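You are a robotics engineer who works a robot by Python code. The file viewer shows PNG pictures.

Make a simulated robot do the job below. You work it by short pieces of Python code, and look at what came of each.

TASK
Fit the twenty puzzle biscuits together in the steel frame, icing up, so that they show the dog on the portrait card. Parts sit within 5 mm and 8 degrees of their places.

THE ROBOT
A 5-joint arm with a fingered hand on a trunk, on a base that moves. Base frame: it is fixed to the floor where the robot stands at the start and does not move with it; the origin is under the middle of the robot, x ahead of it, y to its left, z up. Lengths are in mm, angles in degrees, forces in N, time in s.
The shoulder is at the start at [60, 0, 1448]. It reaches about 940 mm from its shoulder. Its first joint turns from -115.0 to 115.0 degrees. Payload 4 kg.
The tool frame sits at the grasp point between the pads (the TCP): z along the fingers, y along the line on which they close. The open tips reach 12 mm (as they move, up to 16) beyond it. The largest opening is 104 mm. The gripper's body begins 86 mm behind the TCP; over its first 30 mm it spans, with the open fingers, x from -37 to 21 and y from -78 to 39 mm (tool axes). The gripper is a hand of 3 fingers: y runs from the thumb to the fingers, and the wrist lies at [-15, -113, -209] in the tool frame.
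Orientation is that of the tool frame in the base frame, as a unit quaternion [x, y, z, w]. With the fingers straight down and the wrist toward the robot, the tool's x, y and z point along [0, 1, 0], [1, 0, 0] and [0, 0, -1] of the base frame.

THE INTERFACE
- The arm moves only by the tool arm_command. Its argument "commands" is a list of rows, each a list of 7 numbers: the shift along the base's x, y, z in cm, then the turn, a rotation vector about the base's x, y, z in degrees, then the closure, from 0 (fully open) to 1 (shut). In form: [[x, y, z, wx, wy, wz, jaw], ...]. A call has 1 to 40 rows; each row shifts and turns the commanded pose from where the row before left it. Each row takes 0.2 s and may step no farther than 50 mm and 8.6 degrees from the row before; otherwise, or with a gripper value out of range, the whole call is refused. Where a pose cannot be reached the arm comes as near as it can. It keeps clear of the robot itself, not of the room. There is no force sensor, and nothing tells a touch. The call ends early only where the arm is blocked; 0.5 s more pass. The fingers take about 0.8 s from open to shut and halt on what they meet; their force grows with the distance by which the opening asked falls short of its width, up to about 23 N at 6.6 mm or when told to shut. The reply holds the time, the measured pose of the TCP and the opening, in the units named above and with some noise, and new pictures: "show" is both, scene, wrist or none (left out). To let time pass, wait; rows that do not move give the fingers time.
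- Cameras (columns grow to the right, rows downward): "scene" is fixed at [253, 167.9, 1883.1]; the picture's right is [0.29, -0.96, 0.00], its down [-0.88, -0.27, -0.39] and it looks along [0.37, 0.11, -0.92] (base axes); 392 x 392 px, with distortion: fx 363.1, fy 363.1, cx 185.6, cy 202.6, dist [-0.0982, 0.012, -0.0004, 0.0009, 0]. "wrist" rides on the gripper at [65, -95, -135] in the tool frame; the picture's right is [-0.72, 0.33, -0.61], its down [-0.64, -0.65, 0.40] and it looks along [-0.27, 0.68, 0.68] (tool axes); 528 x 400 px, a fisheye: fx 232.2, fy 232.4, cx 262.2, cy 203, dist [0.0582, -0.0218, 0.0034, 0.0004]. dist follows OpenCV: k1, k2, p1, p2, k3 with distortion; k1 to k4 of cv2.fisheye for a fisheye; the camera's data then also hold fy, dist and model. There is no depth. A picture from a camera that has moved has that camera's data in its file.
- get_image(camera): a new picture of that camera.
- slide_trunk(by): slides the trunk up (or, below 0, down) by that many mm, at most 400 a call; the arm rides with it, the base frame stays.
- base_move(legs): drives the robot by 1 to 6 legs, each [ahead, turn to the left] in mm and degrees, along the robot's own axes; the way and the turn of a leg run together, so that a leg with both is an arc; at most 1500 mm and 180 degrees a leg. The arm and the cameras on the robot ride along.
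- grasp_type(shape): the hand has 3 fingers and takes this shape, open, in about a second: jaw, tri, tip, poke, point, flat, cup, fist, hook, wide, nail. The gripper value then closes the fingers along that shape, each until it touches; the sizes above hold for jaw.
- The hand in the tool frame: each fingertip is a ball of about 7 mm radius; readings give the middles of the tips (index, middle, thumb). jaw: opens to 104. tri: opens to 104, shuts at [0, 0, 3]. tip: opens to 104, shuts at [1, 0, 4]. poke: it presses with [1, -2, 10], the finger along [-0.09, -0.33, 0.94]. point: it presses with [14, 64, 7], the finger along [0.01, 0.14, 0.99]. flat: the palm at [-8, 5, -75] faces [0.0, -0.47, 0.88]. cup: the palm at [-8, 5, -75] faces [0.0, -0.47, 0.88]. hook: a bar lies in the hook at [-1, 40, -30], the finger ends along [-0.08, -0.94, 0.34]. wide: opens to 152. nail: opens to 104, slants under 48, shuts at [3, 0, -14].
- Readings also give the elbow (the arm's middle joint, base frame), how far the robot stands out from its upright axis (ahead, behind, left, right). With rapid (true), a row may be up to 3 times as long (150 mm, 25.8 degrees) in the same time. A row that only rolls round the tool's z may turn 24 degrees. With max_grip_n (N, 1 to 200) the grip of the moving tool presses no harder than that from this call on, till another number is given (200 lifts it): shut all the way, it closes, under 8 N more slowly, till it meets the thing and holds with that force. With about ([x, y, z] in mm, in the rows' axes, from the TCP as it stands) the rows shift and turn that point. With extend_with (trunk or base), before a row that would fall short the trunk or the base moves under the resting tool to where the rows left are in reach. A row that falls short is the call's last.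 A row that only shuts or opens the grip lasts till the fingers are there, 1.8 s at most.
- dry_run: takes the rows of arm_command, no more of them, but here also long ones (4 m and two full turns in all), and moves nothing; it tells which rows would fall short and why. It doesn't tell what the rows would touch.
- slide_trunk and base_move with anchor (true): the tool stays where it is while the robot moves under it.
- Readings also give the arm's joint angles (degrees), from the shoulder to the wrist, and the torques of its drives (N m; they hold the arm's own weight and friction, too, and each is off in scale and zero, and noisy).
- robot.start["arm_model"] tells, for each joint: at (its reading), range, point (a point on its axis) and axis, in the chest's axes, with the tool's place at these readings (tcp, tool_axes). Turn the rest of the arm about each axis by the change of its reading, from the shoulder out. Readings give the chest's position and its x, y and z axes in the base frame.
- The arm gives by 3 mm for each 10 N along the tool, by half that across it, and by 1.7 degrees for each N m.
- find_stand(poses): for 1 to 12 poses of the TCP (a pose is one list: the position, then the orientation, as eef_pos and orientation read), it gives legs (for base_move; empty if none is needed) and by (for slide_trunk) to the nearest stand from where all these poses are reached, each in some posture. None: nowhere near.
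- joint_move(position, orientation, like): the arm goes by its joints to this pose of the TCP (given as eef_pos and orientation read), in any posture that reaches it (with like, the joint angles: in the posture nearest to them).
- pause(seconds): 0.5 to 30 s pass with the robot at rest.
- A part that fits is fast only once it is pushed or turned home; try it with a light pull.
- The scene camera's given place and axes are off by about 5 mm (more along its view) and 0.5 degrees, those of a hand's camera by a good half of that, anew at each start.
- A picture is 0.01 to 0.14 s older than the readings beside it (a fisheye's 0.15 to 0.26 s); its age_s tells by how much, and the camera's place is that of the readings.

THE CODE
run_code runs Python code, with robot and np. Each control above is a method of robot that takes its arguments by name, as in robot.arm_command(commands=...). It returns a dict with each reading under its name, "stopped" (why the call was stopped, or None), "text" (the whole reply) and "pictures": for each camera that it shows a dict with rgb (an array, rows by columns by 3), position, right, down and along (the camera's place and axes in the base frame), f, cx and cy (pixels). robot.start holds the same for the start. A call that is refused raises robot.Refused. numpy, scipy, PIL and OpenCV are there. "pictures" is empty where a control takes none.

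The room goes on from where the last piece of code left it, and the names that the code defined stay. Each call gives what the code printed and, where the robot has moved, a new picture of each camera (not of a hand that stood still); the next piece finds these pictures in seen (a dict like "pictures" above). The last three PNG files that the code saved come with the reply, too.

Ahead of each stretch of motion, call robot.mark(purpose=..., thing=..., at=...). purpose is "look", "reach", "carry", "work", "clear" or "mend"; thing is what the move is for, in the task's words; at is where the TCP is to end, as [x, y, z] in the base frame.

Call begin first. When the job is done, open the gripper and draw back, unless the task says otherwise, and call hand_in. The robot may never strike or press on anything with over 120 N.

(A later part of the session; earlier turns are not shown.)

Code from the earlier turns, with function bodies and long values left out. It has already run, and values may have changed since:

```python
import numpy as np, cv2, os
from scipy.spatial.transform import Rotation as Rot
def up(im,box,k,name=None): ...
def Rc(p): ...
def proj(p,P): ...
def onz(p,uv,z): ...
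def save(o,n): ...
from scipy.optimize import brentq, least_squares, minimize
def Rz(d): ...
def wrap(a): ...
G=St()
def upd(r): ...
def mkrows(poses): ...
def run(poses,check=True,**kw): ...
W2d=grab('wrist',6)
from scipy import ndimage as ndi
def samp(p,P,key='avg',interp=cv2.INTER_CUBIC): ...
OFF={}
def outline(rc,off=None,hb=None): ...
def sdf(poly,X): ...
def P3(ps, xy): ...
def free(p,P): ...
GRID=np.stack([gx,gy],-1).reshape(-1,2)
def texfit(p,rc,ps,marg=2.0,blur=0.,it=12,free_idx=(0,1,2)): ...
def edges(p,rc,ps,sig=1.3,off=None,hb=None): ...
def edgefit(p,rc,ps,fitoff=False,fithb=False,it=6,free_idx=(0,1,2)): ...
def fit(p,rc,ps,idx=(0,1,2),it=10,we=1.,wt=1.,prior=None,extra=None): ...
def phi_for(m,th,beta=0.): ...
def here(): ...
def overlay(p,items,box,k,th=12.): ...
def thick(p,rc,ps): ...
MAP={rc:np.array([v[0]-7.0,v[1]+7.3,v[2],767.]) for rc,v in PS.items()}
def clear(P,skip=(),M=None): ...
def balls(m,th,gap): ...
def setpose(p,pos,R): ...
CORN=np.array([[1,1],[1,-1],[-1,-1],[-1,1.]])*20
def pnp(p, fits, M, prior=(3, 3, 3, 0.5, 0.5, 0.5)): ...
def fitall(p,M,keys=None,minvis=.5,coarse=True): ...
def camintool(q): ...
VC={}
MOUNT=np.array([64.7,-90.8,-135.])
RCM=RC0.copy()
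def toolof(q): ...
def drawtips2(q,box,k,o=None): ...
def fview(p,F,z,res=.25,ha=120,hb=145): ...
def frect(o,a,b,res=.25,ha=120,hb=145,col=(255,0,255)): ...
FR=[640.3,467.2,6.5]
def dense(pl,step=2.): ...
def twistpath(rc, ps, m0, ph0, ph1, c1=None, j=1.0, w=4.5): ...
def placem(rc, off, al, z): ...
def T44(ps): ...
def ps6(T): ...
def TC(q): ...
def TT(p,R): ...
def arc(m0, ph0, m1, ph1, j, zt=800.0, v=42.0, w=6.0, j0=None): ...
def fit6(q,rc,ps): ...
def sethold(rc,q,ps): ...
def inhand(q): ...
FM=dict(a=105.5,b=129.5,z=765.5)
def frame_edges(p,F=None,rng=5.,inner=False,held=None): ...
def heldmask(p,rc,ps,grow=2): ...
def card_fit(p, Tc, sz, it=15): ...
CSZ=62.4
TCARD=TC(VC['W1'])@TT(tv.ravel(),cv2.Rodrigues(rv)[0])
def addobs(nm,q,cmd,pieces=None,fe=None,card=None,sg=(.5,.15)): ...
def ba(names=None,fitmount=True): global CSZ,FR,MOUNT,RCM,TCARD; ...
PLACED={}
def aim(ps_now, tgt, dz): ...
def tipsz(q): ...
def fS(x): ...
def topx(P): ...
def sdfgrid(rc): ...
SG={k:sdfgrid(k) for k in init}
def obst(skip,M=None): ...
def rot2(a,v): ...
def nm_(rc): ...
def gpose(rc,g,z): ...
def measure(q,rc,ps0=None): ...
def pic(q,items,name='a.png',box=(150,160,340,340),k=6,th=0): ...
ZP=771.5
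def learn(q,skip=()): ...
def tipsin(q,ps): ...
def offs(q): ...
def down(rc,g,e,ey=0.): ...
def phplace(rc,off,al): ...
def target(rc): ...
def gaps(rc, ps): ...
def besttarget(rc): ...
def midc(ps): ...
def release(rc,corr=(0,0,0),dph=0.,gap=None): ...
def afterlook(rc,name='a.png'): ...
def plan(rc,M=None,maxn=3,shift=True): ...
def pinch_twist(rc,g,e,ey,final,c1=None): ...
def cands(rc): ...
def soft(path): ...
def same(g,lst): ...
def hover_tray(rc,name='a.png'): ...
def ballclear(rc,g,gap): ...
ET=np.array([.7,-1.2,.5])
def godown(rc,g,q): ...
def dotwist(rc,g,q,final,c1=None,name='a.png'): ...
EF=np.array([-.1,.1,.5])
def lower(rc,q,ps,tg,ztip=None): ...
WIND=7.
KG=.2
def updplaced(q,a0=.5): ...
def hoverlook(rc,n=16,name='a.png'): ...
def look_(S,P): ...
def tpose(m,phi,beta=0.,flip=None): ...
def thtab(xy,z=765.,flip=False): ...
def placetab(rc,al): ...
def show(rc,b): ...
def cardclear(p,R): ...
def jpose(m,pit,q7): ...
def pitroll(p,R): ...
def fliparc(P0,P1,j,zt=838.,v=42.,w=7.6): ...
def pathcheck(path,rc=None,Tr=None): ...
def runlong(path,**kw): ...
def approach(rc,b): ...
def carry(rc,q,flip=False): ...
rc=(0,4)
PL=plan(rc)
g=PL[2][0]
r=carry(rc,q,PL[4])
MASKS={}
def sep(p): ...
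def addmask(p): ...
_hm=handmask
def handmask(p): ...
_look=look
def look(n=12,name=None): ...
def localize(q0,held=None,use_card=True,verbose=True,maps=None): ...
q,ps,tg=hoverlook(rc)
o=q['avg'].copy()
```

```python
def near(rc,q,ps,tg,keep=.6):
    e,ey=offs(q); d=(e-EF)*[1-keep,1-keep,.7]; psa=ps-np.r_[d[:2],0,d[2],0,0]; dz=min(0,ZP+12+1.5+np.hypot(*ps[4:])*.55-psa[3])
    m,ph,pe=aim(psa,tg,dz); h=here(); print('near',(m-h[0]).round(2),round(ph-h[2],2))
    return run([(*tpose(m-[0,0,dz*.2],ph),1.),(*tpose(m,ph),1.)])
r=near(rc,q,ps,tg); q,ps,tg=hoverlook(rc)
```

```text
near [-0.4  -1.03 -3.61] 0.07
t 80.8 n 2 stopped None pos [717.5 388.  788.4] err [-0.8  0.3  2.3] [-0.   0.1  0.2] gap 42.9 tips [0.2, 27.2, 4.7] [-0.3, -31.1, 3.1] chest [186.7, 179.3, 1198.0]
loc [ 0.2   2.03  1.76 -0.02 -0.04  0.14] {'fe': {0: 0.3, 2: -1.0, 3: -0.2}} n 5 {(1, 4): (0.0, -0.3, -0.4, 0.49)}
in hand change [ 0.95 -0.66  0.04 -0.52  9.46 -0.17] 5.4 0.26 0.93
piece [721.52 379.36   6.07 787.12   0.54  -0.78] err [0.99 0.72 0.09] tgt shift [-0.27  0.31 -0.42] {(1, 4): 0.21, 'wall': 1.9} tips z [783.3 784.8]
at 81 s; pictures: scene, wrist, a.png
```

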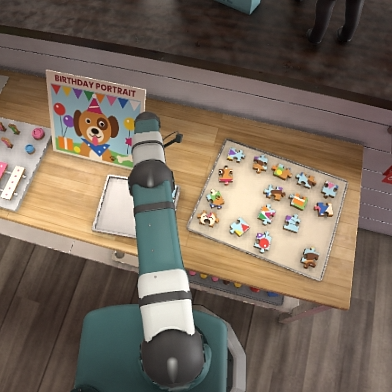

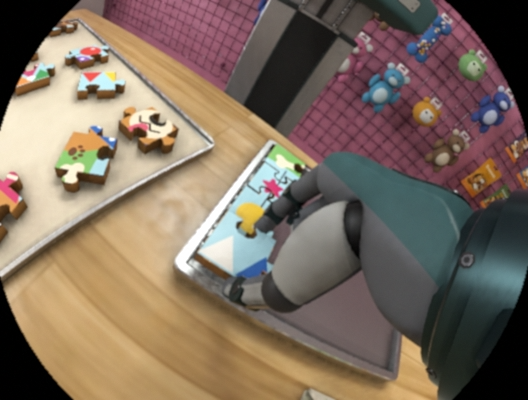

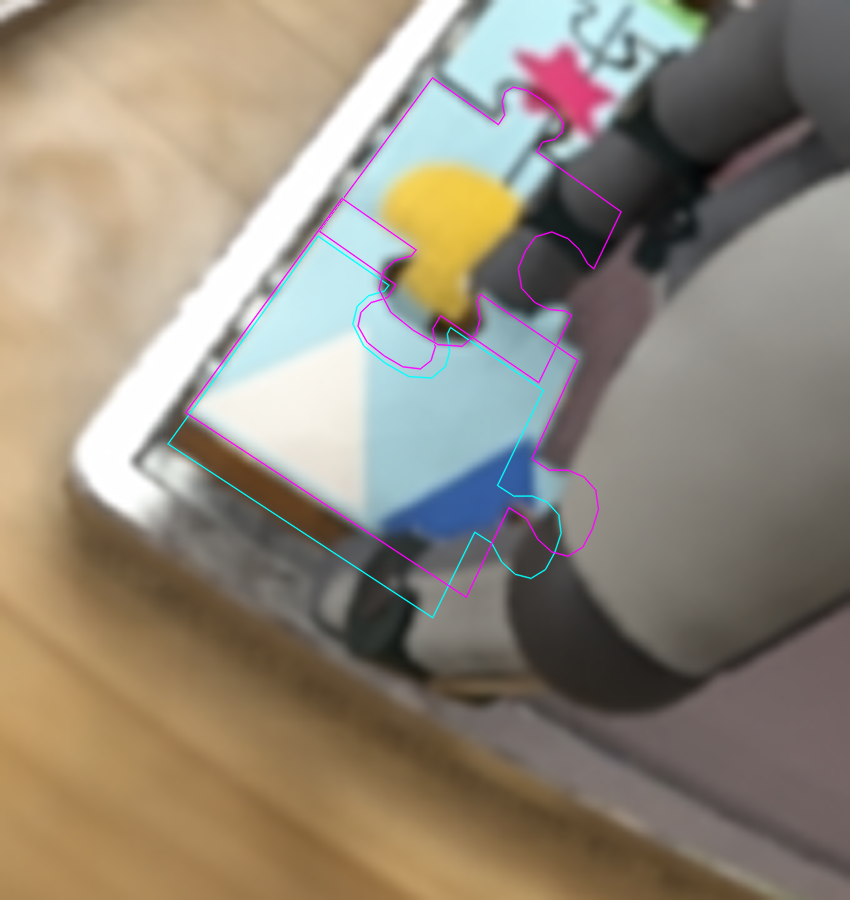

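```python
EFN=EF.copy(); EFF=np.array([0.,1.9,1.4])
def inhand(q):
    H_=G.hold; T0_=TC(q)@H_['TCP']; p0=ps6(T0_@np.linalg.inv(H_['bias']))
    if 'last' in H_: p0=ps6(TC(q)@H_['last'])
    c=fit6(q,H_['rc'],p0); H_['last']=np.linalg.inv(TC(q))@T44(c[0]); T=T44(c[0])@H_['bias']
    mp=np.r_[tipsin(H_['q'],H_['ps']).mean(0),1]; d=(T@mp-T0_@mp)[:3]; ray=T[:3,3]-q['position']; ray/=np.linalg.norm(ray); T[:3,3]-=.85*(d@ray)*ray
    c[2]['slip']=(T0_[:3,:3].T@(T@mp-T0_@mp)[:3]).round(1).tolist()
    return ps6(T),ps6(np.linalg.inv(T0_)@T),c[2]
ps,dl,inf=inhand(q); print(ps.round(2),dl.round(2),inf['slip'],(np.r_[midc(ps)[:2],ps[2]]-tg).round(2),gaps(rc,ps))
EF=EFF
r=lower(rc,q,ps,tg); q,ps,tg=hoverlook(rc)
```

```text
[720.84 379.42   6.07 786.04   0.54  -0.78] [ 0.27 -0.36  0.04 -1.56  9.46 -0.17] [0.3, -0.2, 0.1] [0.31 0.78 0.09] {(1, 4): 0.47, 'wall': 2.6}
lower [-0.15 -0.69 -3.56] -0.01 [720.5 378.6   6.  782.1   0.5  -0.8] [-3.6 -7.9]
t 81.8 n 4 stopped None pos [718.  388.1 784.3] err [-0.2  1.1  1.7] [-0.   0.   0.2] gap 42.9 tips [0.2, 27.2, 4.7] [-0.3, -31.1, 3.1] chest [186.7, 179.3, 1198.0]
[0.64, -22.2, -0.89, -5.93, 0.02, 0.53, 0.09] [0.13, -21.31, -1.01, -6.49, 0.01, 0.68, 0.15]
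loc [-0.18  1.2   0.94 -0.03 -0.05  0.16] {'fe': {0: 0.4, 2: -1.1, 3: -0.4}} n 6 {(1, 4): (-0.0, -0.2, -0.4, 0.5)}
in hand change [ 0.59 -0.88 -0.54 -1.34  9.45 -2.66] 5.9 0.29 0.93
piece [720.67 377.46   5.65 781.96   0.79  -3.25] err [ 0.55 -1.14 -0.32] tgt shift [-0.27  0.31 -0.42] {(1, 4): -0.15, 'wall': 1.7} tips z [778.9 780.4]
at 82 s; pictures: scene, wrist, a.png
```

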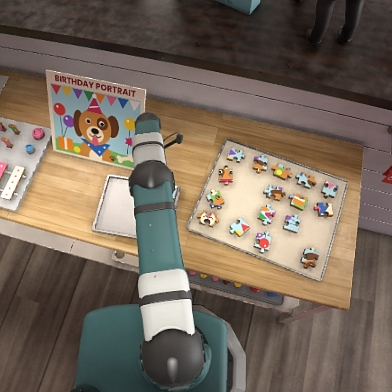

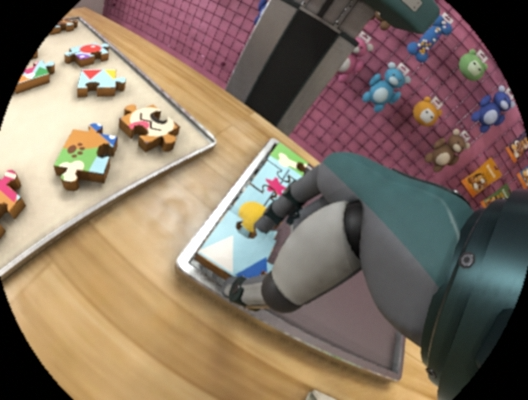

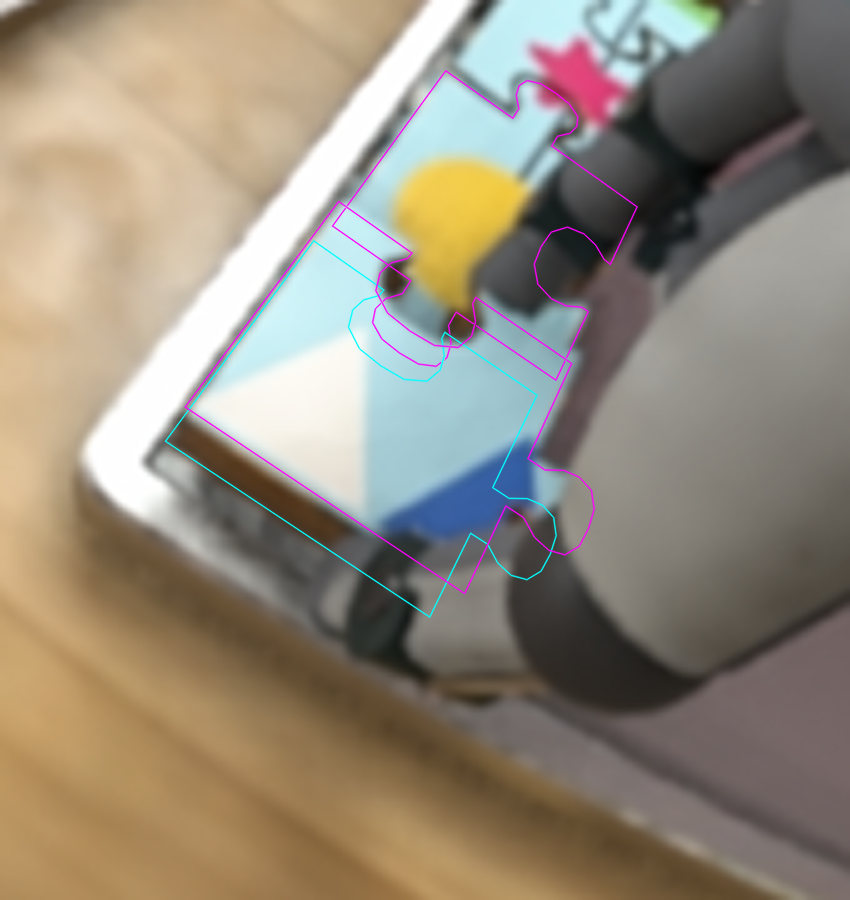

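```python
def sethold(rc,q,ps):
    xy=GRID[sdf(outline(rc),GRID)<-1.8]; xy=xy[free(q,P3(ps,xy))]; e,n,d,w=edges(q,rc,ps,1.2); w=w/(1+(d/.8)**2)
    t=tipsin(q,ps); u=t[0]-t[1]; u[2]=0; u/=np.linalg.norm(u)
    G.hold=dict(rc=rc,q=q,ps=ps,TCP=np.linalg.inv(TC(q))@T44(ps),xy=xy,I=samp(q,P3(ps,xy)),d0=np.clip(d,-.5,.5)*(w>.2),piv=TT(t.mean(0),np.stack([u,np.cross([0,0,1.],u),[0,0,1.]],1)),x=None)
def inhand(q,x0=None):
    H_=G.hold; rc=H_['rc']; T0_=TC(q)@H_['TCP']; Pv=H_['piv']; Pi=np.linalg.inv(Pv)
    pose_=lambda x: ps6(T0_@Pv@TT(x[:3],Rot.from_rotvec(np.radians([0,x[4],x[5]])).as_matrix()@Rot.from_rotvec(np.radians([x[3],0,0])).as_matrix())@Pi)
    first=H_['x'] is None; xp=np.zeros(6) if first else H_['x'].copy(); sg=np.array([.35,.35,.3,10,.8,.9]) if first else np.array([.25,.25,.25,1.5,.6,.7])
    if first: xp[3]=np.clip(G.tw[1]-G.tw[0],-WIND,WIND)+KG*G.tw[2]
    x=xp.copy(); lam=np.diag([1e4]*4+[1e2]*5); A0=np.r_[np.eye(3),np.zeros((6,3))]; info={}
    for it in range(14):
        ps=pose_(x); D=[pose_(x+d) for d in np.eye(6)*.2]; Dm=[pose_(x-d) for d in np.eye(6)*.2]; ok=free(q,P3(ps,H_['xy'])); xy=H_['xy'][ok]
        Bm=np.c_[H_['I'][ok],np.ones(len(xy))*100,xy*3,xy**2/8,xy[:,0]*xy[:,1]/8]; I=samp(q,P3(ps,xy)); res=I-Bm@np.linalg.solve(Bm.T@Bm+lam,Bm.T@I+lam@A0); w=1/np.sqrt(1+(res**2).sum(1)/20**2)
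        Bw=Bm*w[:,None]; Ni=np.linalg.inv(Bw.T@Bw+lam); Pm=Ni@Bw.T; Iw=I*w[:,None]; res=Iw-Bw@(Pm@Iw+Ni@lam@A0); J=[]
        for a,b in zip(D,Dm):
            g_=(samp(q,P3(a,xy))-samp(q,P3(b,xy)))/.4*w[:,None]; J.append((g_-Bw@(Pm@g_)).ravel())
        J=np.array(J).T/40; Hs=J.T@J+np.diag(1/sg**2); gr=J.T@res.ravel()/40+(x-xp)/sg**2
        e,n,d,w=edges(q,rc,ps,1.2 if it<5 else .8); d=d-H_['d0']; w=w/(1+(d/(.9 if it<5 else .4))**2)**2*(1. if first else .4)
        u0=proj(q,P3(ps,e)); tn=proj(q,P3(ps,e+n[:,::-1]*[-.5,.5]))-u0; ni=tn[:,::-1]*[1,-1]; ni=ni/((proj(q,P3(ps,e+n))-u0)*ni).sum(1)[:,None]
        Je=np.array([((proj(q,P3(a,e))-u0)*ni).sum(1)/.2 for a in D]).T; ww=w/.7**2; Hs+=Je.T@(Je*ww[:,None]); gr-=Je.T@(ww*d)
        st=-np.linalg.solve(Hs,gr); x+=st
        if it>5 and abs(st).max()<.02: break
    H_['x']=x; return pose_(x),x,dict(tex=round(float(np.sqrt((res**2).mean())),1),edge=int(w.sum()),vis=np.sqrt(np.diag(np.linalg.inv(Hs))).round(2).tolist())
sethold(rc,G.hold['q'],G.hold['ps']); q,ps,tg=hoverlook(rc)
```

```text
loc [-0.17  1.2   0.95 -0.03 -0.05  0.16] {'fe': {0: 0.4, 2: -1.1, 3: -0.4}} n 6 {(1, 4): (-0.0, -0.2, -0.4, 0.5)}
in hand change [-0.04  0.17 -0.24 -9.88 -0.49 -0.17] 3.1 45 [0.16, 0.11, 0.24, 0.72, 0.51, 0.29]
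piece [720.08 377.83   5.69 781.32   0.76   0.54] err [-0.67 -0.78 -0.29] tgt shift [-0.27  0.31 -0.42] {(1, 4): 0.78, 'wall': 2.2} tips z [778.9 780.4]
at 82 s; pictures: a.png
```

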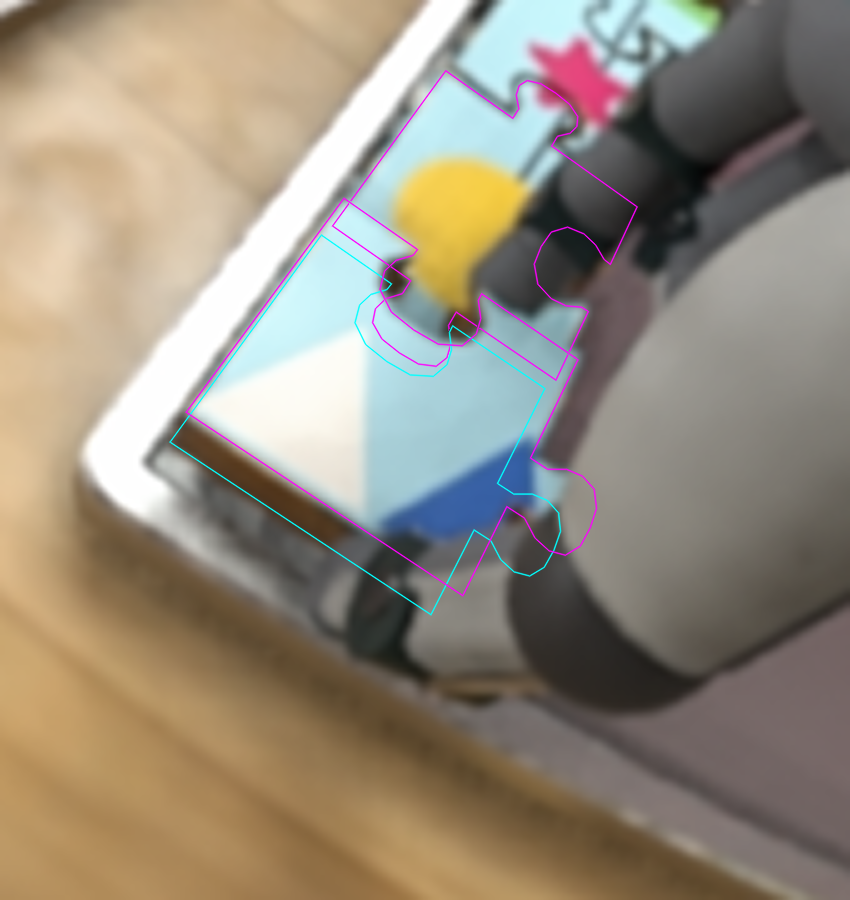

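```python
q=release(rc,(.45,.6,.5),0,gap=58)
```

```text
t 83.9 n 6 stopped None pos [718.9 387.3 800.1] err [ 0.3 -0.3  1. ] [ 0.1 -0.   0.1] gap 58.3 tips [0.0, 35.7, 3.6] [0.3, -37.3, 3.5] chest [186.6, 179.3, 1198.0]
loc [-0.3   0.55 -0.38  0.15 -0.28  0.06] {'fe': {0: 0.4, 1: -2.6, 2: -0.8, 3: -0.2}} n 6 {(2, 4): (-0.2, -0.1, 1.2, 0.55)}
placed (0, 4) [-0.43  1.84  0.65] {'vis': 0.91, 'tex': 5.2, 'edge': 0.32, 'ne': 106, 'sd': [0.11, 0.09, 0.29]} 6dof dz,tilt 0.2 [-0.4  0.7] {(1, 4): 0.21, 'wall': 2.8}
at 84 s; pictures: scene, wrist, a.png
```

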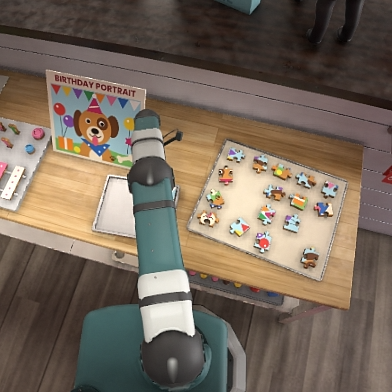

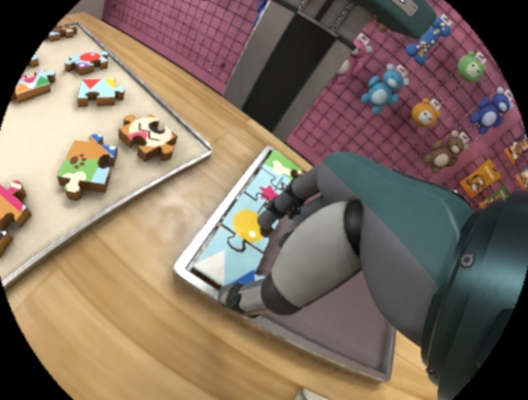

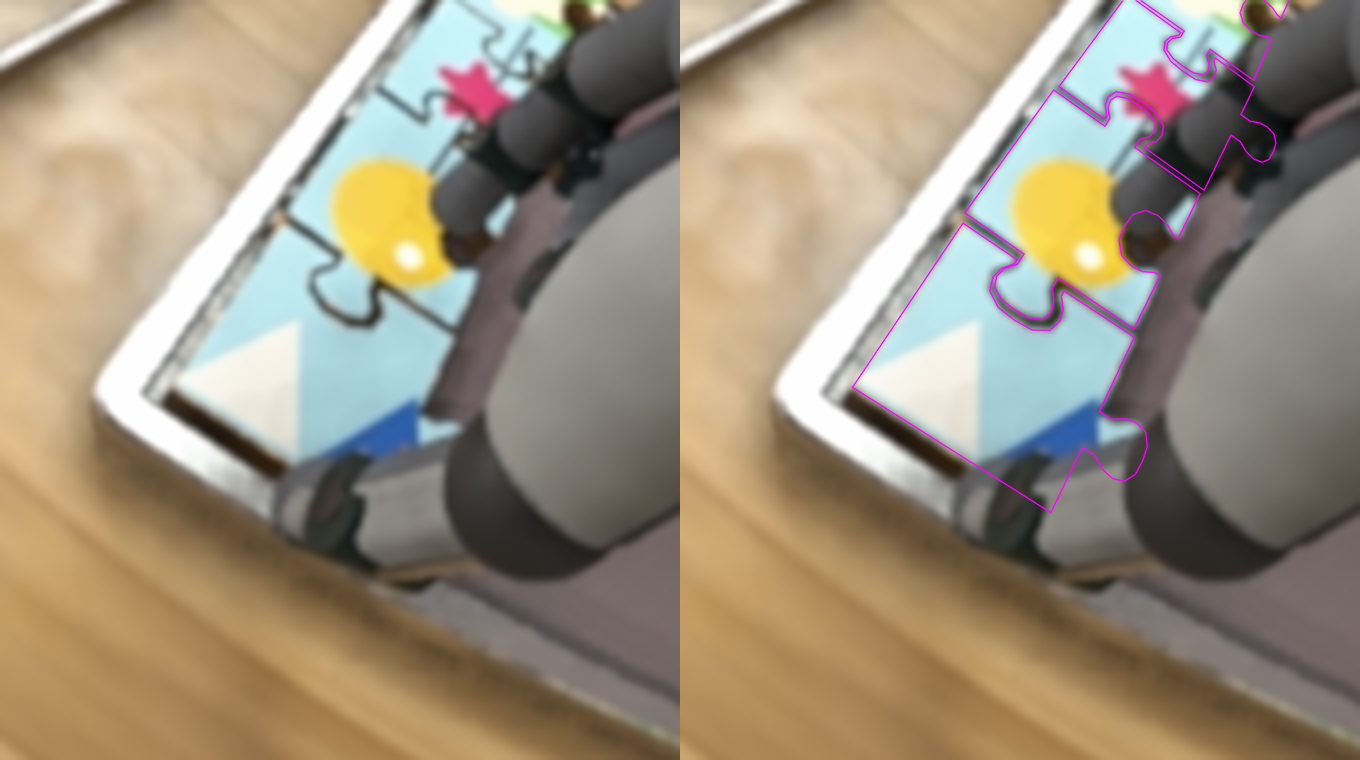

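```python
def pic(q,items,name='a.png',box=(170,170,320,330),k=3,th=0): save(drawtips2(q,box,k,overlay(q,items,box,k,th)),name)
def measure(q,rc,ps0=None):
    ps0=MAP[rc] if ps0 is None else ps0; f=texfit(q,rc,ps0,3,1.5,10); c=fit(q,rc,f[0]); e=edgefit(q,rc,c[0],True); a=fit(q,rc,c[0],we=0); b_=fit(q,rc,c[0],wt=0)
    print(rc,'moved',(c[0]-ps0)[:3].round(1),c[2]['vis'],c[2]['tex'],c[2]['edge'],'tex-edge',(a[0]-b_[0])[:3].round(1),{k:(OFF[k],float(v[0])) for k,v in e[1].items() if abs(v[0]-OFF[k])>1 and v[1]>5})
    return c[0]
def run(poses,check=True,**kw):
    rows=mkrows(poses)
    if check:
        t=robot.dry_run(commands=rows)['text']
        if 'every row is in reach' not in t: print(t); raise RuntimeError('dry run')
    r=robot.arm_command(commands=rows,**kw); upd(r); G.p,G.R,G.jaw=poses[-1]; e=G.mp-G.p
    print('t',r['time'],'n',len(rows),'err',e.round(1),'gap',r['finger_gap'],'tq',r['joint torques'][3],r['joint torques'][5],*([r['stopped']] if r['stopped'] else []))
    assert r['stopped'] is None and np.linalg.norm(e)<7
    return r
def pathcheck(path,rc=None,Tr=None):
    low=[]
    for p_,R_,j in path:
        pts=[p_+R_@np.array(c_,float)-[0,0,8] for c_ in((0,(1-j)*52+7 if j<1 else 42,4),(0,-((1-j)*52+7) if j<1 else -42,3))]
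        if rc is not None: T=TT(p_,R_)@Tr; pts+=list(outline(rc)@T[:3,:2].T+(T@[0,0,-12,1])[:3])
        low.append(np.array(pts)[:,2].min())
    cc=min(cardclear(p_,R_) for p_,R_,_ in path); print('rows',len(path),'card',round(cc),'lowest',np.round(low[:4]),round(min(low[3:]),1)); assert cc>15; return np.array(low)
def godown(rc,g,q):
    e,ey=offs(q); gapnow=(1-G.jaw)*104.3; bc=ballclear(rc,g,gapnow); print('ball clearance',bc); assert bc[0]>8.3 and bc[1]>9.
    r=run(down(rc,g,(.7*ET+.3*e)*[1,1,0]+[0,0,.3],0.))
    V=look(10); q=localize(V,maps={k:v for k,v in MAP.items() if k!=rc}); t=tipsin(q,MAP[rc]); print('tips',t.round(1).tolist(),'plan',g['I'].round(1),g['T'].round(1)); pic(q,[(rc,MAP[rc])])
    u=Rz(g['al'])[:2,:2]; assert abs((t[:,:2].mean(0)-(g['I']+g['T'])/2)@u).max()<3.5 and -4.5<t[:,2].mean()<.3
    return q
def fetch(rc,PL):
    r=runlong(approach(rc,PL)); q,ch=hover_tray(rc); g=PL[2][0]
    if rc in ch: print('outline changed'); return q,None
    q=godown(rc,g,q); q=dotwist(rc,g,q,len(PL[2])==1,PL[1]); return q,g
rc=(3,3); PL=plan(rc); show(rc,PL); q,g=fetch(rc,PL)
```

```text
(3, 3) cost 175 shift [0. 0.] phP 17 FLIP [(190, 'dev', 10, 'd', -8, 'mg', 5.5, 'nh', 0, 'ph', 39, 'tw', 30, 'cl', 12.7)]
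rows 40 card 37 lowest [799. 807. 811. 813.] 773.1
t 92.1 n 40 err [-1.4  1.6  3.1] gap 58.3 tq -0.93 -0.99
loc [ 0.17  0.84  2.59  0.15  0.08 -0.19] {'fe': {0: -0.0, 3: 0.3}} n 4 {}
(3, 3) moved [-0.1  0.  -0.1] 0.9 5.1 0.33 tex-edge [-0.1  0.  -0.4] {}
ball clearance [45.1 16.7]
t 93.5 n 4 err [-1.7  1.3  1.6] gap 58.3 tq -1.23 -0.84
loc [-0.66  1.26  0.42 -0.1   0.37  0.14] {'fe': {0: -0.0, 3: 0.1}} n 5 {(1, 4): (0.3, -0.4, 1.4, 0.56)}
tips [[-32.9, 1.7, -2.5], [39.0, 14.4, -2.0]] plan [-29.9   2.8] [30.1 13.4]
twist 38.4 -> 9.7 rows 8 clear (17.9, (2, 2)) (18.2, (2, 2))
t 95.0 n 2 err [-2.3  1.1  1.8] gap 43.8 tq -1.02 -0.98
t 97.3 n 9 err [-0.8  1.6  1.4] gap 43.7 tq -2.72 -0.84
loc [-0.09  1.1   1.29  0.25 -0.01 -0.23] {'fe': {0: 0.1, 3: 0.4}} n 7 {}
(3, 3) moved [-0.3 -0.6  1.5] 0.94 5.3 0.34 tex-edge [-0.2 -0.2  0.2] {}
tips [[-26.9, 4.0, -1.4], [30.7, 12.7, -0.3]] 6dof [-0.9  0.4 -0.5  1.6 -1.3  1.6]
at 97 s; pictures: scene, wrist, a.png
```

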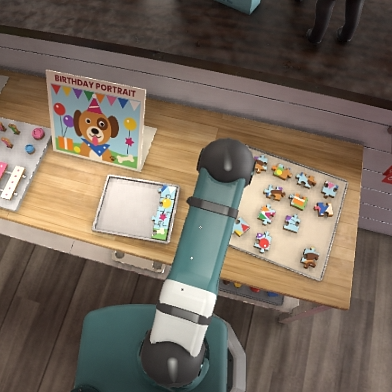

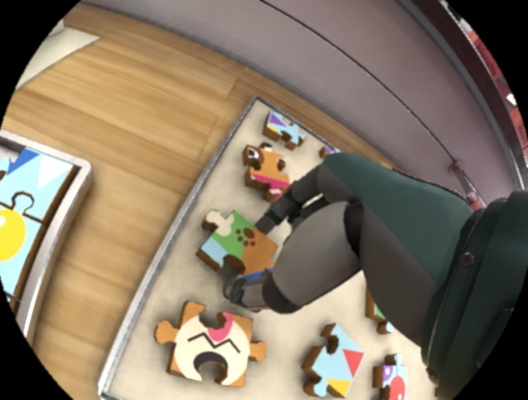

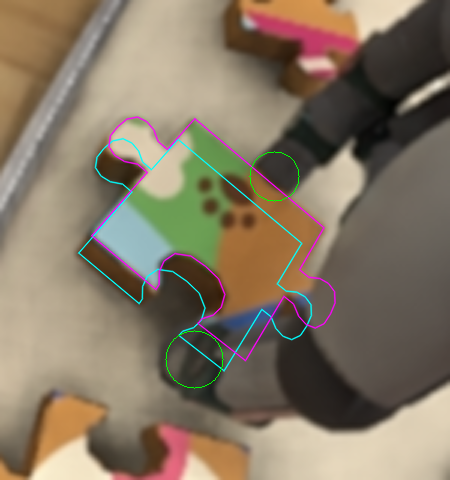

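```python
EFF=np.array([-.1,1.5,1.0])
def hoverlook(rc,n=16,name='a.png'):
    V=look(n); q=localize(V,(rc,ps6(TC(V)@G.hold['TCP']))); updplaced(q); ps,dl,inf=inhand(q); tg=besttarget(rc)
    print('in hand',dl.round(2),inf['tex'],inf['edge']); print('piece',ps.round(1),'err',(np.r_[midc(ps)[:2],wrap(ps[2])]-tg).round(2),'tgt shift',(tg-target(rc)).round(2),gaps(rc,ps),'tips z',tipsz(q)[:,2].round(1))
    nb=[(k,v) for k,v in PLACED.items() if abs(k[0]-rc[0])<=1 and abs(k[1]-rc[1])<=1]; bx=(165,175,315,335)
    o=overlay(q,nb,bx,4,0); o2=overlay(q,[(rc,ps)],bx,4,12); base=up(q['avg'],bx,4); mk=(o2!=base).any(2); o[mk]=o2[mk]; save(o,name)
    return q,ps,tg
def bring(rc,q,PL):
    global EF
    EF=EFF if PL[4] else EFN; r=carry(rc,q,PL[4]); return hoverlook(rc)
q,ps,tg=bring(rc,q,PL); print(G.tw)
```

```text
expected [572.2 409.1   6.1 787.5  -1.9  -0.4] spring -8.6
rows 35 card 151 lowest [761. 779. 788. 794.] 774.3
t 104.5 n 35 err [-0.   0.1  1.5] gap 43.3 tq -3.98 0.61
loc [-0.36  2.6   1.84  0.05 -0.21 -0.17] {'fe': {1: -0.4, 2: 0.0, 3: 0.0}} n 5 {(3, 4): (-0.1, 0.1, -0.1, 0.83)}
in hand [ -0.12   0.16  -0.14 -11.14   0.39  -0.06] 3.4 57
piece [572.  411.5   5.9 788.8   0.7  -0.3] err [-0.11  1.27 -0.17] tgt shift [-0.31  0.25 -0.34] {(3, 4): 0.35, 'wall': 2.4} tips z [787.5 788.7]
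(38.400477513176696, 9.71121556219925, np.float64(-7.86126992456232))
at 105 s; pictures: scene, wrist, a.png
```

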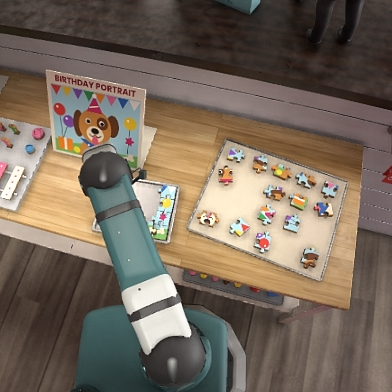

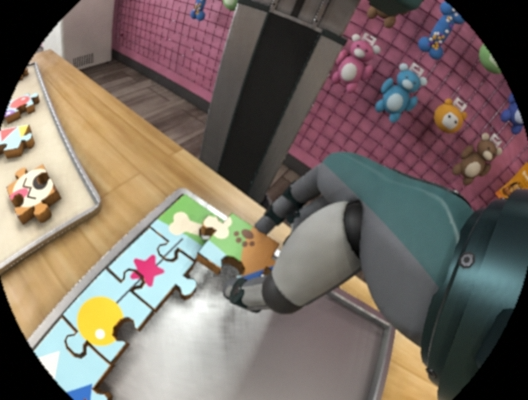

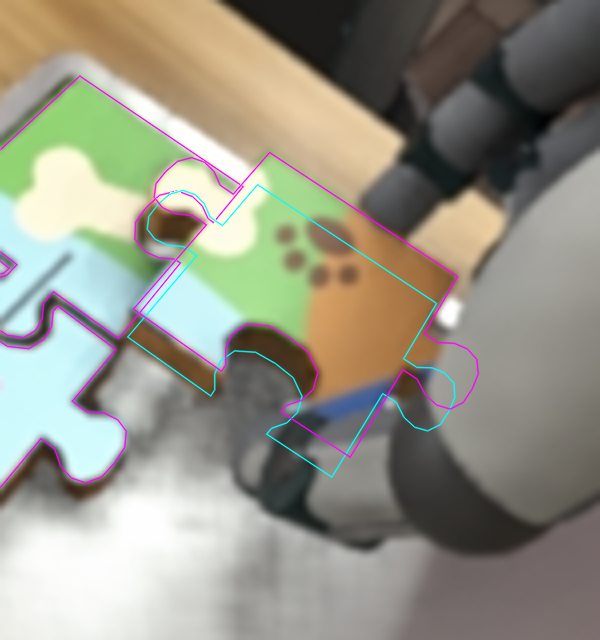

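```python
def preshift(): 
    v=G.R[:,1]; v=np.array([-v[1],v[0]])/np.linalg.norm(v[:2]); return np.r_[-v*np.clip(G.tw[2]*.06,-.5,.5)*-1,0]
def preshift():
    v=G.R[:,1]; v=np.array([-v[1],v[0]])/np.linalg.norm(v[:2]); return np.r_[-v*np.clip(G.tw[2]*.06,-.5,.5),0]
def lower(rc,q,ps,tg):
    tg=tg+preshift(); e,ey=offs(q); d=(e-EF)*[.6,.6,.8]; psa=ps-np.r_[d[:2],ey*.3,d[2],0,0]
    tz=tipsz(q); zt=tz[:,2]-d[2]; lim=[]; u=(tz[0]-tz[1])[:2]; u/=np.linalg.norm(u)
    for i,P in enumerate(tz):
        under=759.5; Pq=P[:2]+np.array([0,4,8])[:,None]*u*(1,-1)[i]
        for k,v in PLACED.items():
            if np.linalg.norm(P[:2]-v[:2])<55 and look_(SG[k],rot2(-v[2],Pq-v[:2])).min()<9: under=ZP
        Q=abs(rot2(-FR[2],Pq-FR[:2])).max(0)
        if Q[0]>98-9 or Q[1]>122-9: under=max(under,767.7)
        lim.append(under+(7.2,8.2)[i]+.7-zt[i])
    dz=max(max(lim),ZP+.8-psa[3]); m,ph,pe=aim(psa,tg,dz); h=here(); print('lower',(m-h[0]).round(2),round(ph-h[2],2),pe.round(1))
    robot.mark(purpose='carry',thing=nm_(rc),at=tpose(m,ph)[0].round().tolist())
    zb=max(min(0,ZP+12+2+np.hypot(*ps[4:])*.55-ps[3]),dz*.4)
    return run([(*tpose(m+[0,0,-dz+zb*.6],ph),1.),(*tpose(m+[0,0,-dz+zb],ph),1.),(*tpose(m-[0,0,dz*.3],ph),1.),(*tpose(m-[0,0,dz*.05],ph),1.),(*tpose(m,ph),1.)])
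def afterlook(rc,name='a.png'):
    V=look(16); q=localize(V); tg=target(rc); ps0=np.r_[tg,ZP]; f=texfit(q,rc,ps0,3,1.5,10); c=fit(q,rc,f[0],we=.6); c6=fit(q,rc,np.r_[c[0],0,0],(0,1,2,3,4,5),we=.6,prior=(3,3,3,3,8,8),it=15)
    updplaced(q,.35); PLACED[rc]=c[0]; MAP[rc]=c[0]
    print('PLACED',rc,(c[0][:3]-tg).round(2),c[2]['vis'],c[2]['tex'],'dz,tilt',(c6[0][3]-ZP).round(1),c6[0][4:].round(1),gaps(rc,c[0]))
    up(q['avg'],(150,170,320,360),4,name); return q
def settle(rc,q,ps,tg):
    x0=G.hold['x'].copy(); r=lower(rc,q,ps,tg); q,ps,tg=hoverlook(rc,name='b.png'); dx=G.hold['x']-x0
    er=np.r_[midc(ps)[:2],ps[2]]-tg-preshift(); er[2]=wrap(er[2]); gp=gaps(rc,ps)
    ok=abs(dx[3])<2.5 and abs(dx[4])<1.5 and abs(dx[:3]).max()<.8 and ps[3]<ZP+11.3 and abs(er[:2]).max()<1.4 and abs(er[2])<2
    if not ok: print('HOLD ON'); return q,ps,tg,False
    c_=-er[:2]*.7*(np.linalg.norm(er[:2])>.55); t=G.r['fingertips']
    q=release(rc,(c_[0],c_[1],0.),0,gap=t[0][1]-t[2][1]+1.5); return q,ps,tg,True
q,ps,tg,ok=settle(rc,q,ps,tg)
```

```text
lower [  0.07  -1.11 -11.27] -0.27 [572.2 409.7   6.1 776.8   1.   -0.2]
t 106.0 n 5 err [-0.7  1.1  2. ] gap 43.3 tq -4.11 0.58
loc [ 0.28  3.07  1.99  0.22 -0.65 -0.18] {'fe': {1: 0.7, 2: 0.8, 3: -0.4}} n 5 {(3, 4): (0.8, -0.3, -0.7, 0.87)}
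in hand [ 0.03  0.06 -0.01 -2.34  0.51 -0.71] 3.1 22
piece [572.4 411.1   5.3 778.9  -7.3  -3. ] err [ 0.68 -0.4  -0.83] tgt shift [-0.26  0.25 -0.27] {(3, 4): 0.75, 'wall': 2.8} tips z [776.2 777.8]
HOLD ON
at 106 s; pictures: scene, wrist, b.png
```

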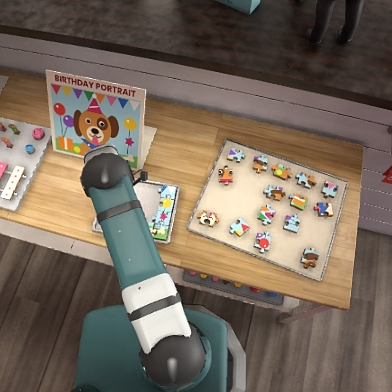

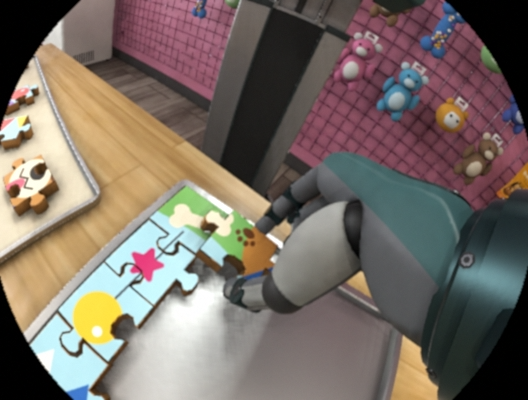

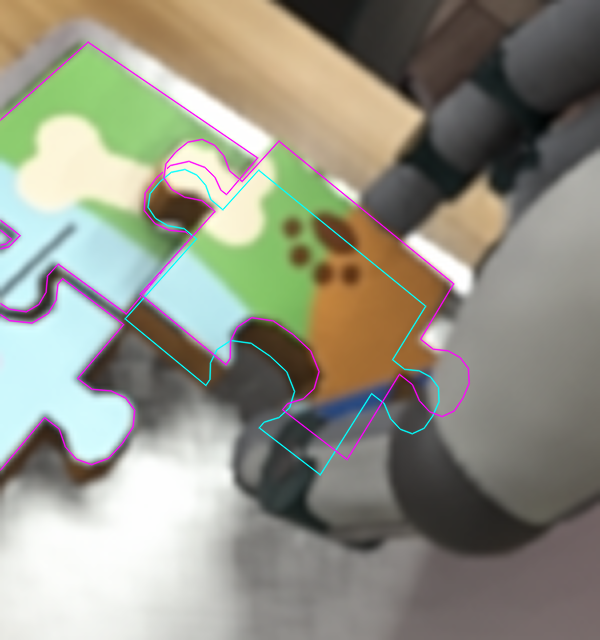

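```python
V=look(40); q=localize(V,(rc,ps)); ps,dl,inf=inhand(q); nb=(3,4); pn=fit(q,nb,PLACED[nb],extra=heldmask(q,rc,ps),we=1.)[0]; print(ps.round(2),pn.round(2),PLACED[nb].round(2))
bx=(190,200,235,245); k=14
o=overlay(q,[(nb,pn)],bx,k,0); o2=overlay(q,[(rc,ps)],bx,k,12); base=up(q['avg'],bx,k); mk=(o2!=base).any(2); o[mk]=o2[mk]
save(np.hstack([base,o]),'a.png')
P=(dense(outline(rc),.5)@T44(ps)[:3,:2].T+(T44(ps)@[0,0,-12,1])[:3]); d=look_(SG[nb],rot2(-pn[2],P[:,:2]-pn[:2])); L=dense(outline(rc),.5); sel=(L[:,1]<-23.5)
print(np.c_[L[sel],P[sel,2],d[sel]][::4].round(1).tolist())
```

```text
loc [ 0.31  2.98  1.95  0.2  -0.55 -0.16] {'fe': {1: 0.5, 2: 0.8, 3: -0.3}} n 5 {(3, 4): (0.5, -0.2, -0.5, 0.93)}
[572.55 411.11   5.82 779.03  -8.72  -3.35] [577.53 362.58   6.33 771.5 ] [577.17 362.79   6.81 771.5 ]
[[-9.5, -23.6, 770.5, 2.3], [-9.5, -25.4, 770.8, 2.3], [-10.0, -27.2, 771.0, 2.3], [-11.1, -28.8, 771.2, 2.2], [-11.7, -30.6, 771.5, 2.3], [-11.8, -32.4, 771.8, 1.9], [-11.2, -34.1, 772.1, 1.6], [-9.9, -35.2, 772.3, 1.4], [-8.4, -36.2, 772.5, 1.1], [-6.6, -36.3, 772.6, 1.1], [-4.8, -36.4, 772.7, 1.0], [-3.0, -36.3, 772.7, 1.0], [-1.2, -36.2, 772.8, 0.9], [0.3, -35.2, 772.7, 0.9], [1.6, -34.1, 772.6, 1.0], [2.2, -32.4, 772.4, 0.9], [2.1, -30.6, 772.1, 1.2], [1.5, -28.8, 771.8, 1.3], [0.4, -27.2, 771.5, 1.4], [-0.1, -25.4, 771.2, 1.1], [-0.1, -23.6, 770.9, 1.1]]
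at 106 s; pictures: a.png
```

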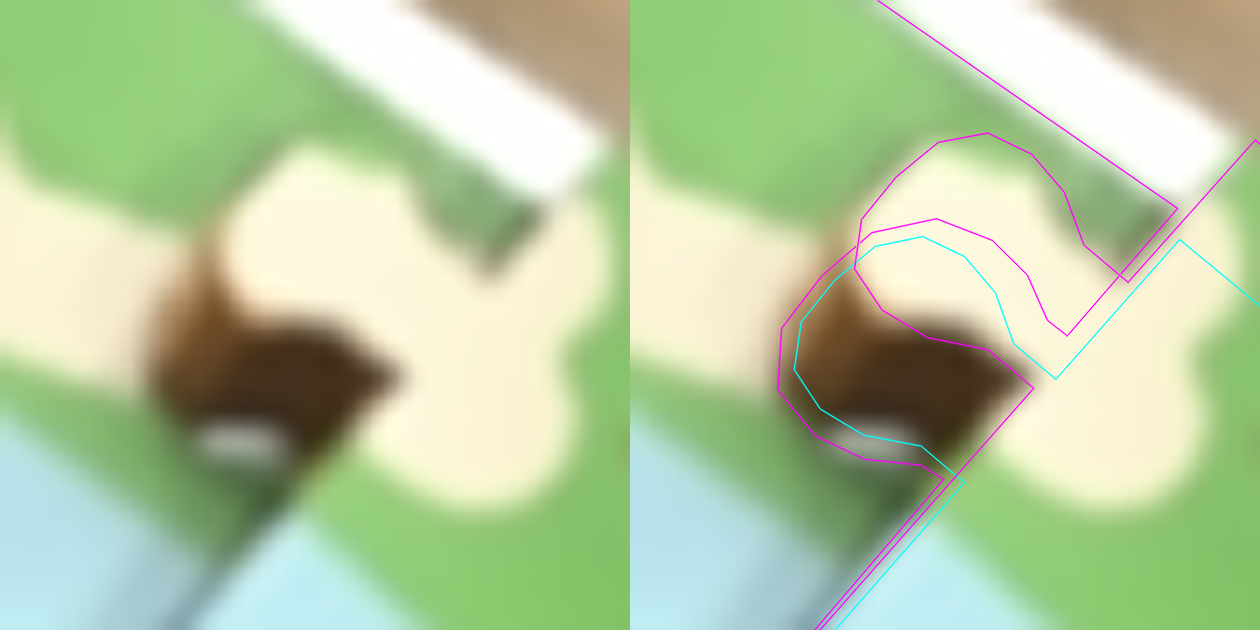

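```python
def centring(q,rc,ps):
    # how far the piece's pinched width is off the usual middle, along the closing line (+ toward the index)
    pt,Rt=toolof(q); T=np.linalg.inv(T44(ps)); t=np.array(q['rd']['fingertips'])[::2]; c0=(T@np.r_[pt+Rt@[t[:,0].mean(),0,3.4],1])[:2]; u=(T[:3,:3]@Rt[:,1])[:2]; u/=np.linalg.norm(u)
    s_=np.arange(55,10,-.05); a=s_[np.argmax(look_(SG[rc],c0+s_[:,None]*u)<7)]; b=s_[np.argmax(look_(SG[rc],c0-s_[:,None]*u)<7)]
    return (a-b)/2,t[:,1].mean()
def sethold(rc,q,ps,ref=None):
    ps=np.r_[ps,0,0][:6]
    def mk(qt,pt_,ps):
        xy=GRID[sdf(outline(rc),GRID)<-1.8]; xy=xy[free(qt,P3(pt_,xy))]; e,n,d,w=edges(qt,rc,pt_,1.2); w=w/(1+(d/.8)**2)
        t=(np.c_[tipsz(q),[1,1]]@np.linalg.inv(T44(ps)).T)[:,:3]; u=t[0]-t[1]; u[2]=0; u/=np.linalg.norm(u)
        G.hold=dict(rc=rc,q=q,ps=ps,TCP=np.linalg.inv(TC(q))@T44(ps),xy=xy,I=samp(qt,P3(pt_,xy)),d0=np.clip(d,-.5,.5)*(w>.2),piv=TT(t.mean(0),np.stack([u,np.cross([0,0,1.],u),[0,0,1.]],1)),x=None)
    cy,tm=centring(q,rc,ps); want=.5*(-.95)+.5*(tm+1.1); print('centring',round(cy,2),'want',round(want,2),end=' ')
    mk(*(ref or (q,ps)),ps); p2,x,inf=inhand(q,np.array([want-cy,0,0,0,0,0]),np.array([.25,1.5,.7,2.,1.,1.5]) if ref else None,ray=ref is None); print('refined',x.round(2),inf['tex'])
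    mk(q,p2,p2); return p2
def inhand(q,xp=None,sg=None,ray=False):
    H_=G.hold; rc=H_['rc']; T0_=TC(q)@H_['TCP']; Pv=H_['piv']; Pi=np.linalg.inv(Pv)
    pose_=lambda x: ps6(T0_@Pv@TT(x[:3],Rot.from_rotvec(np.radians([0,x[4],x[5]])).as_matrix()@Rot.from_rotvec(np.radians([x[3],0,0])).as_matrix())@Pi)
    if ray:
        rv=(T0_@Pv)[:3,:3].T@(q['position']-T0_[:3,3]); x=np.r_[rv/rv[0]*xp[0]*.9,0,0,0]; return pose_(x),x,dict(tex=0)
    first=H_['x'] is None
    if xp is None:
        xp=np.zeros(6) if first else H_['x'].copy(); sg=np.array([.3,.35,.3,10,.8,.9]) if first else np.array([.25,.25,.25,4,.8,.7])
        if first: xp[3]=np.clip(G.tw[1]-G.tw[0],-WIND,WIND)+KG*G.tw[2]
        x=xp.copy()
    else: x=np.zeros(6)
    lam=np.diag([1e4]*4+[1e2]*5); A0=np.r_[np.eye(3),np.zeros((6,3))]
    for it in range(18):
        ps=pose_(x); D=[pose_(x+d) for d in np.eye(6)*.2]; Dm=[pose_(x-d) for d in np.eye(6)*.2]; ok=free(q,P3(ps,H_['xy'])); xy=H_['xy'][ok]
        Bm=np.c_[H_['I'][ok],np.ones(len(xy))*100,xy*3,xy**2/8,xy[:,0]*xy[:,1]/8]; I=samp(q,P3(ps,xy)); res=I-Bm@np.linalg.solve(Bm.T@Bm+lam,Bm.T@I+lam@A0); w=1/np.sqrt(1+(res**2).sum(1)/20**2)
        Bw=Bm*w[:,None]; Ni=np.linalg.inv(Bw.T@Bw+lam); Pm=Ni@Bw.T; Iw=I*w[:,None]; res=Iw-Bw@(Pm@Iw+Ni@lam@A0); J=[]
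        for a,b in zip(D,Dm):
            g_=(samp(q,P3(a,xy))-samp(q,P3(b,xy)))/.4*w[:,None]; J.append((g_-Bw@(Pm@g_)).ravel())
        J=np.array(J).T/40; Hs=J.T@J+np.diag(1/sg**2); gr=J.T@res.ravel()/40+(x-xp)/sg**2
        e,n,d,w=edges(q,rc,ps,1.2 if it<5 else .8); d=d-H_['d0']; w=w/(1+(d/(.9 if it<5 else .4))**2)**2*(1. if first else .4)
        u0=proj(q,P3(ps,e)); tn=proj(q,P3(ps,e+n[:,::-1]*[-.5,.5]))-u0; ni=tn[:,::-1]*[1,-1]; ni=ni/((proj(q,P3(ps,e+n))-u0)*ni).sum(1)[:,None]
        Je=np.array([((proj(q,P3(a,e))-u0)*ni).sum(1)/.2 for a in D]).T; ww=w/.7**2; Hs+=Je.T@(Je*ww[:,None]); gr-=Je.T@(ww*d)
        st=-np.linalg.solve(Hs,gr); x+=st
        if it>5 and abs(st).max()<.02: break
    H_['x']=x; return pose_(x),x,dict(tex=round(float(np.sqrt((res**2).mean())),1),edge=int(w.sum()))
p2=sethold(rc,G.hold['q'],G.hold['ps']); G.hold['x']=np.array([0,0,0,-8.,0,0])
h=here(); robot.mark(purpose='mend',thing=nm_(rc),at=(G.p+[0,0,0]).round().tolist())
r=run([(*tpose(h[0]+[0,0,5],h[2]),1.),(*tpose(h[0]+[-.4,.3,7.5],h[2]),1.),(*tpose(h[0]+[-.5,.4,7.5],h[2]),1.)]); q,ps,tg=hoverlook(rc)
```

```text
centring -0.42 want -1.1 refined [-0.61  0.22  0.97  0.    0.    0.  ] 0
t 106.8 n 3 err [-0.6  1.2  2.4] gap 43.8 tq -4.28 0.78
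loc [-0.45  2.94  1.87  0.21 -0.54 -0.18] {'fe': {1: 0.7, 2: 1.0, 3: -0.3}} n 5 {(3, 4): (0.8, -0.0, -0.9, 0.84), (2, 4): (0.4, -0.7, 0.3, 1.0)}
in hand [ -0.19  -0.49  -0.03 -10.37   0.28   1.41] 3.5 22
piece [572.3 411.7   7.5 786.1   0.3  -0.4] err [0.01 1.4  1.28] tgt shift [-0.15  0.29 -0.16] {(3, 4): -0.11, 'wall': 2.5} tips z [783.6 784.8]
at 107 s; pictures: scene, wrist, a.png
```

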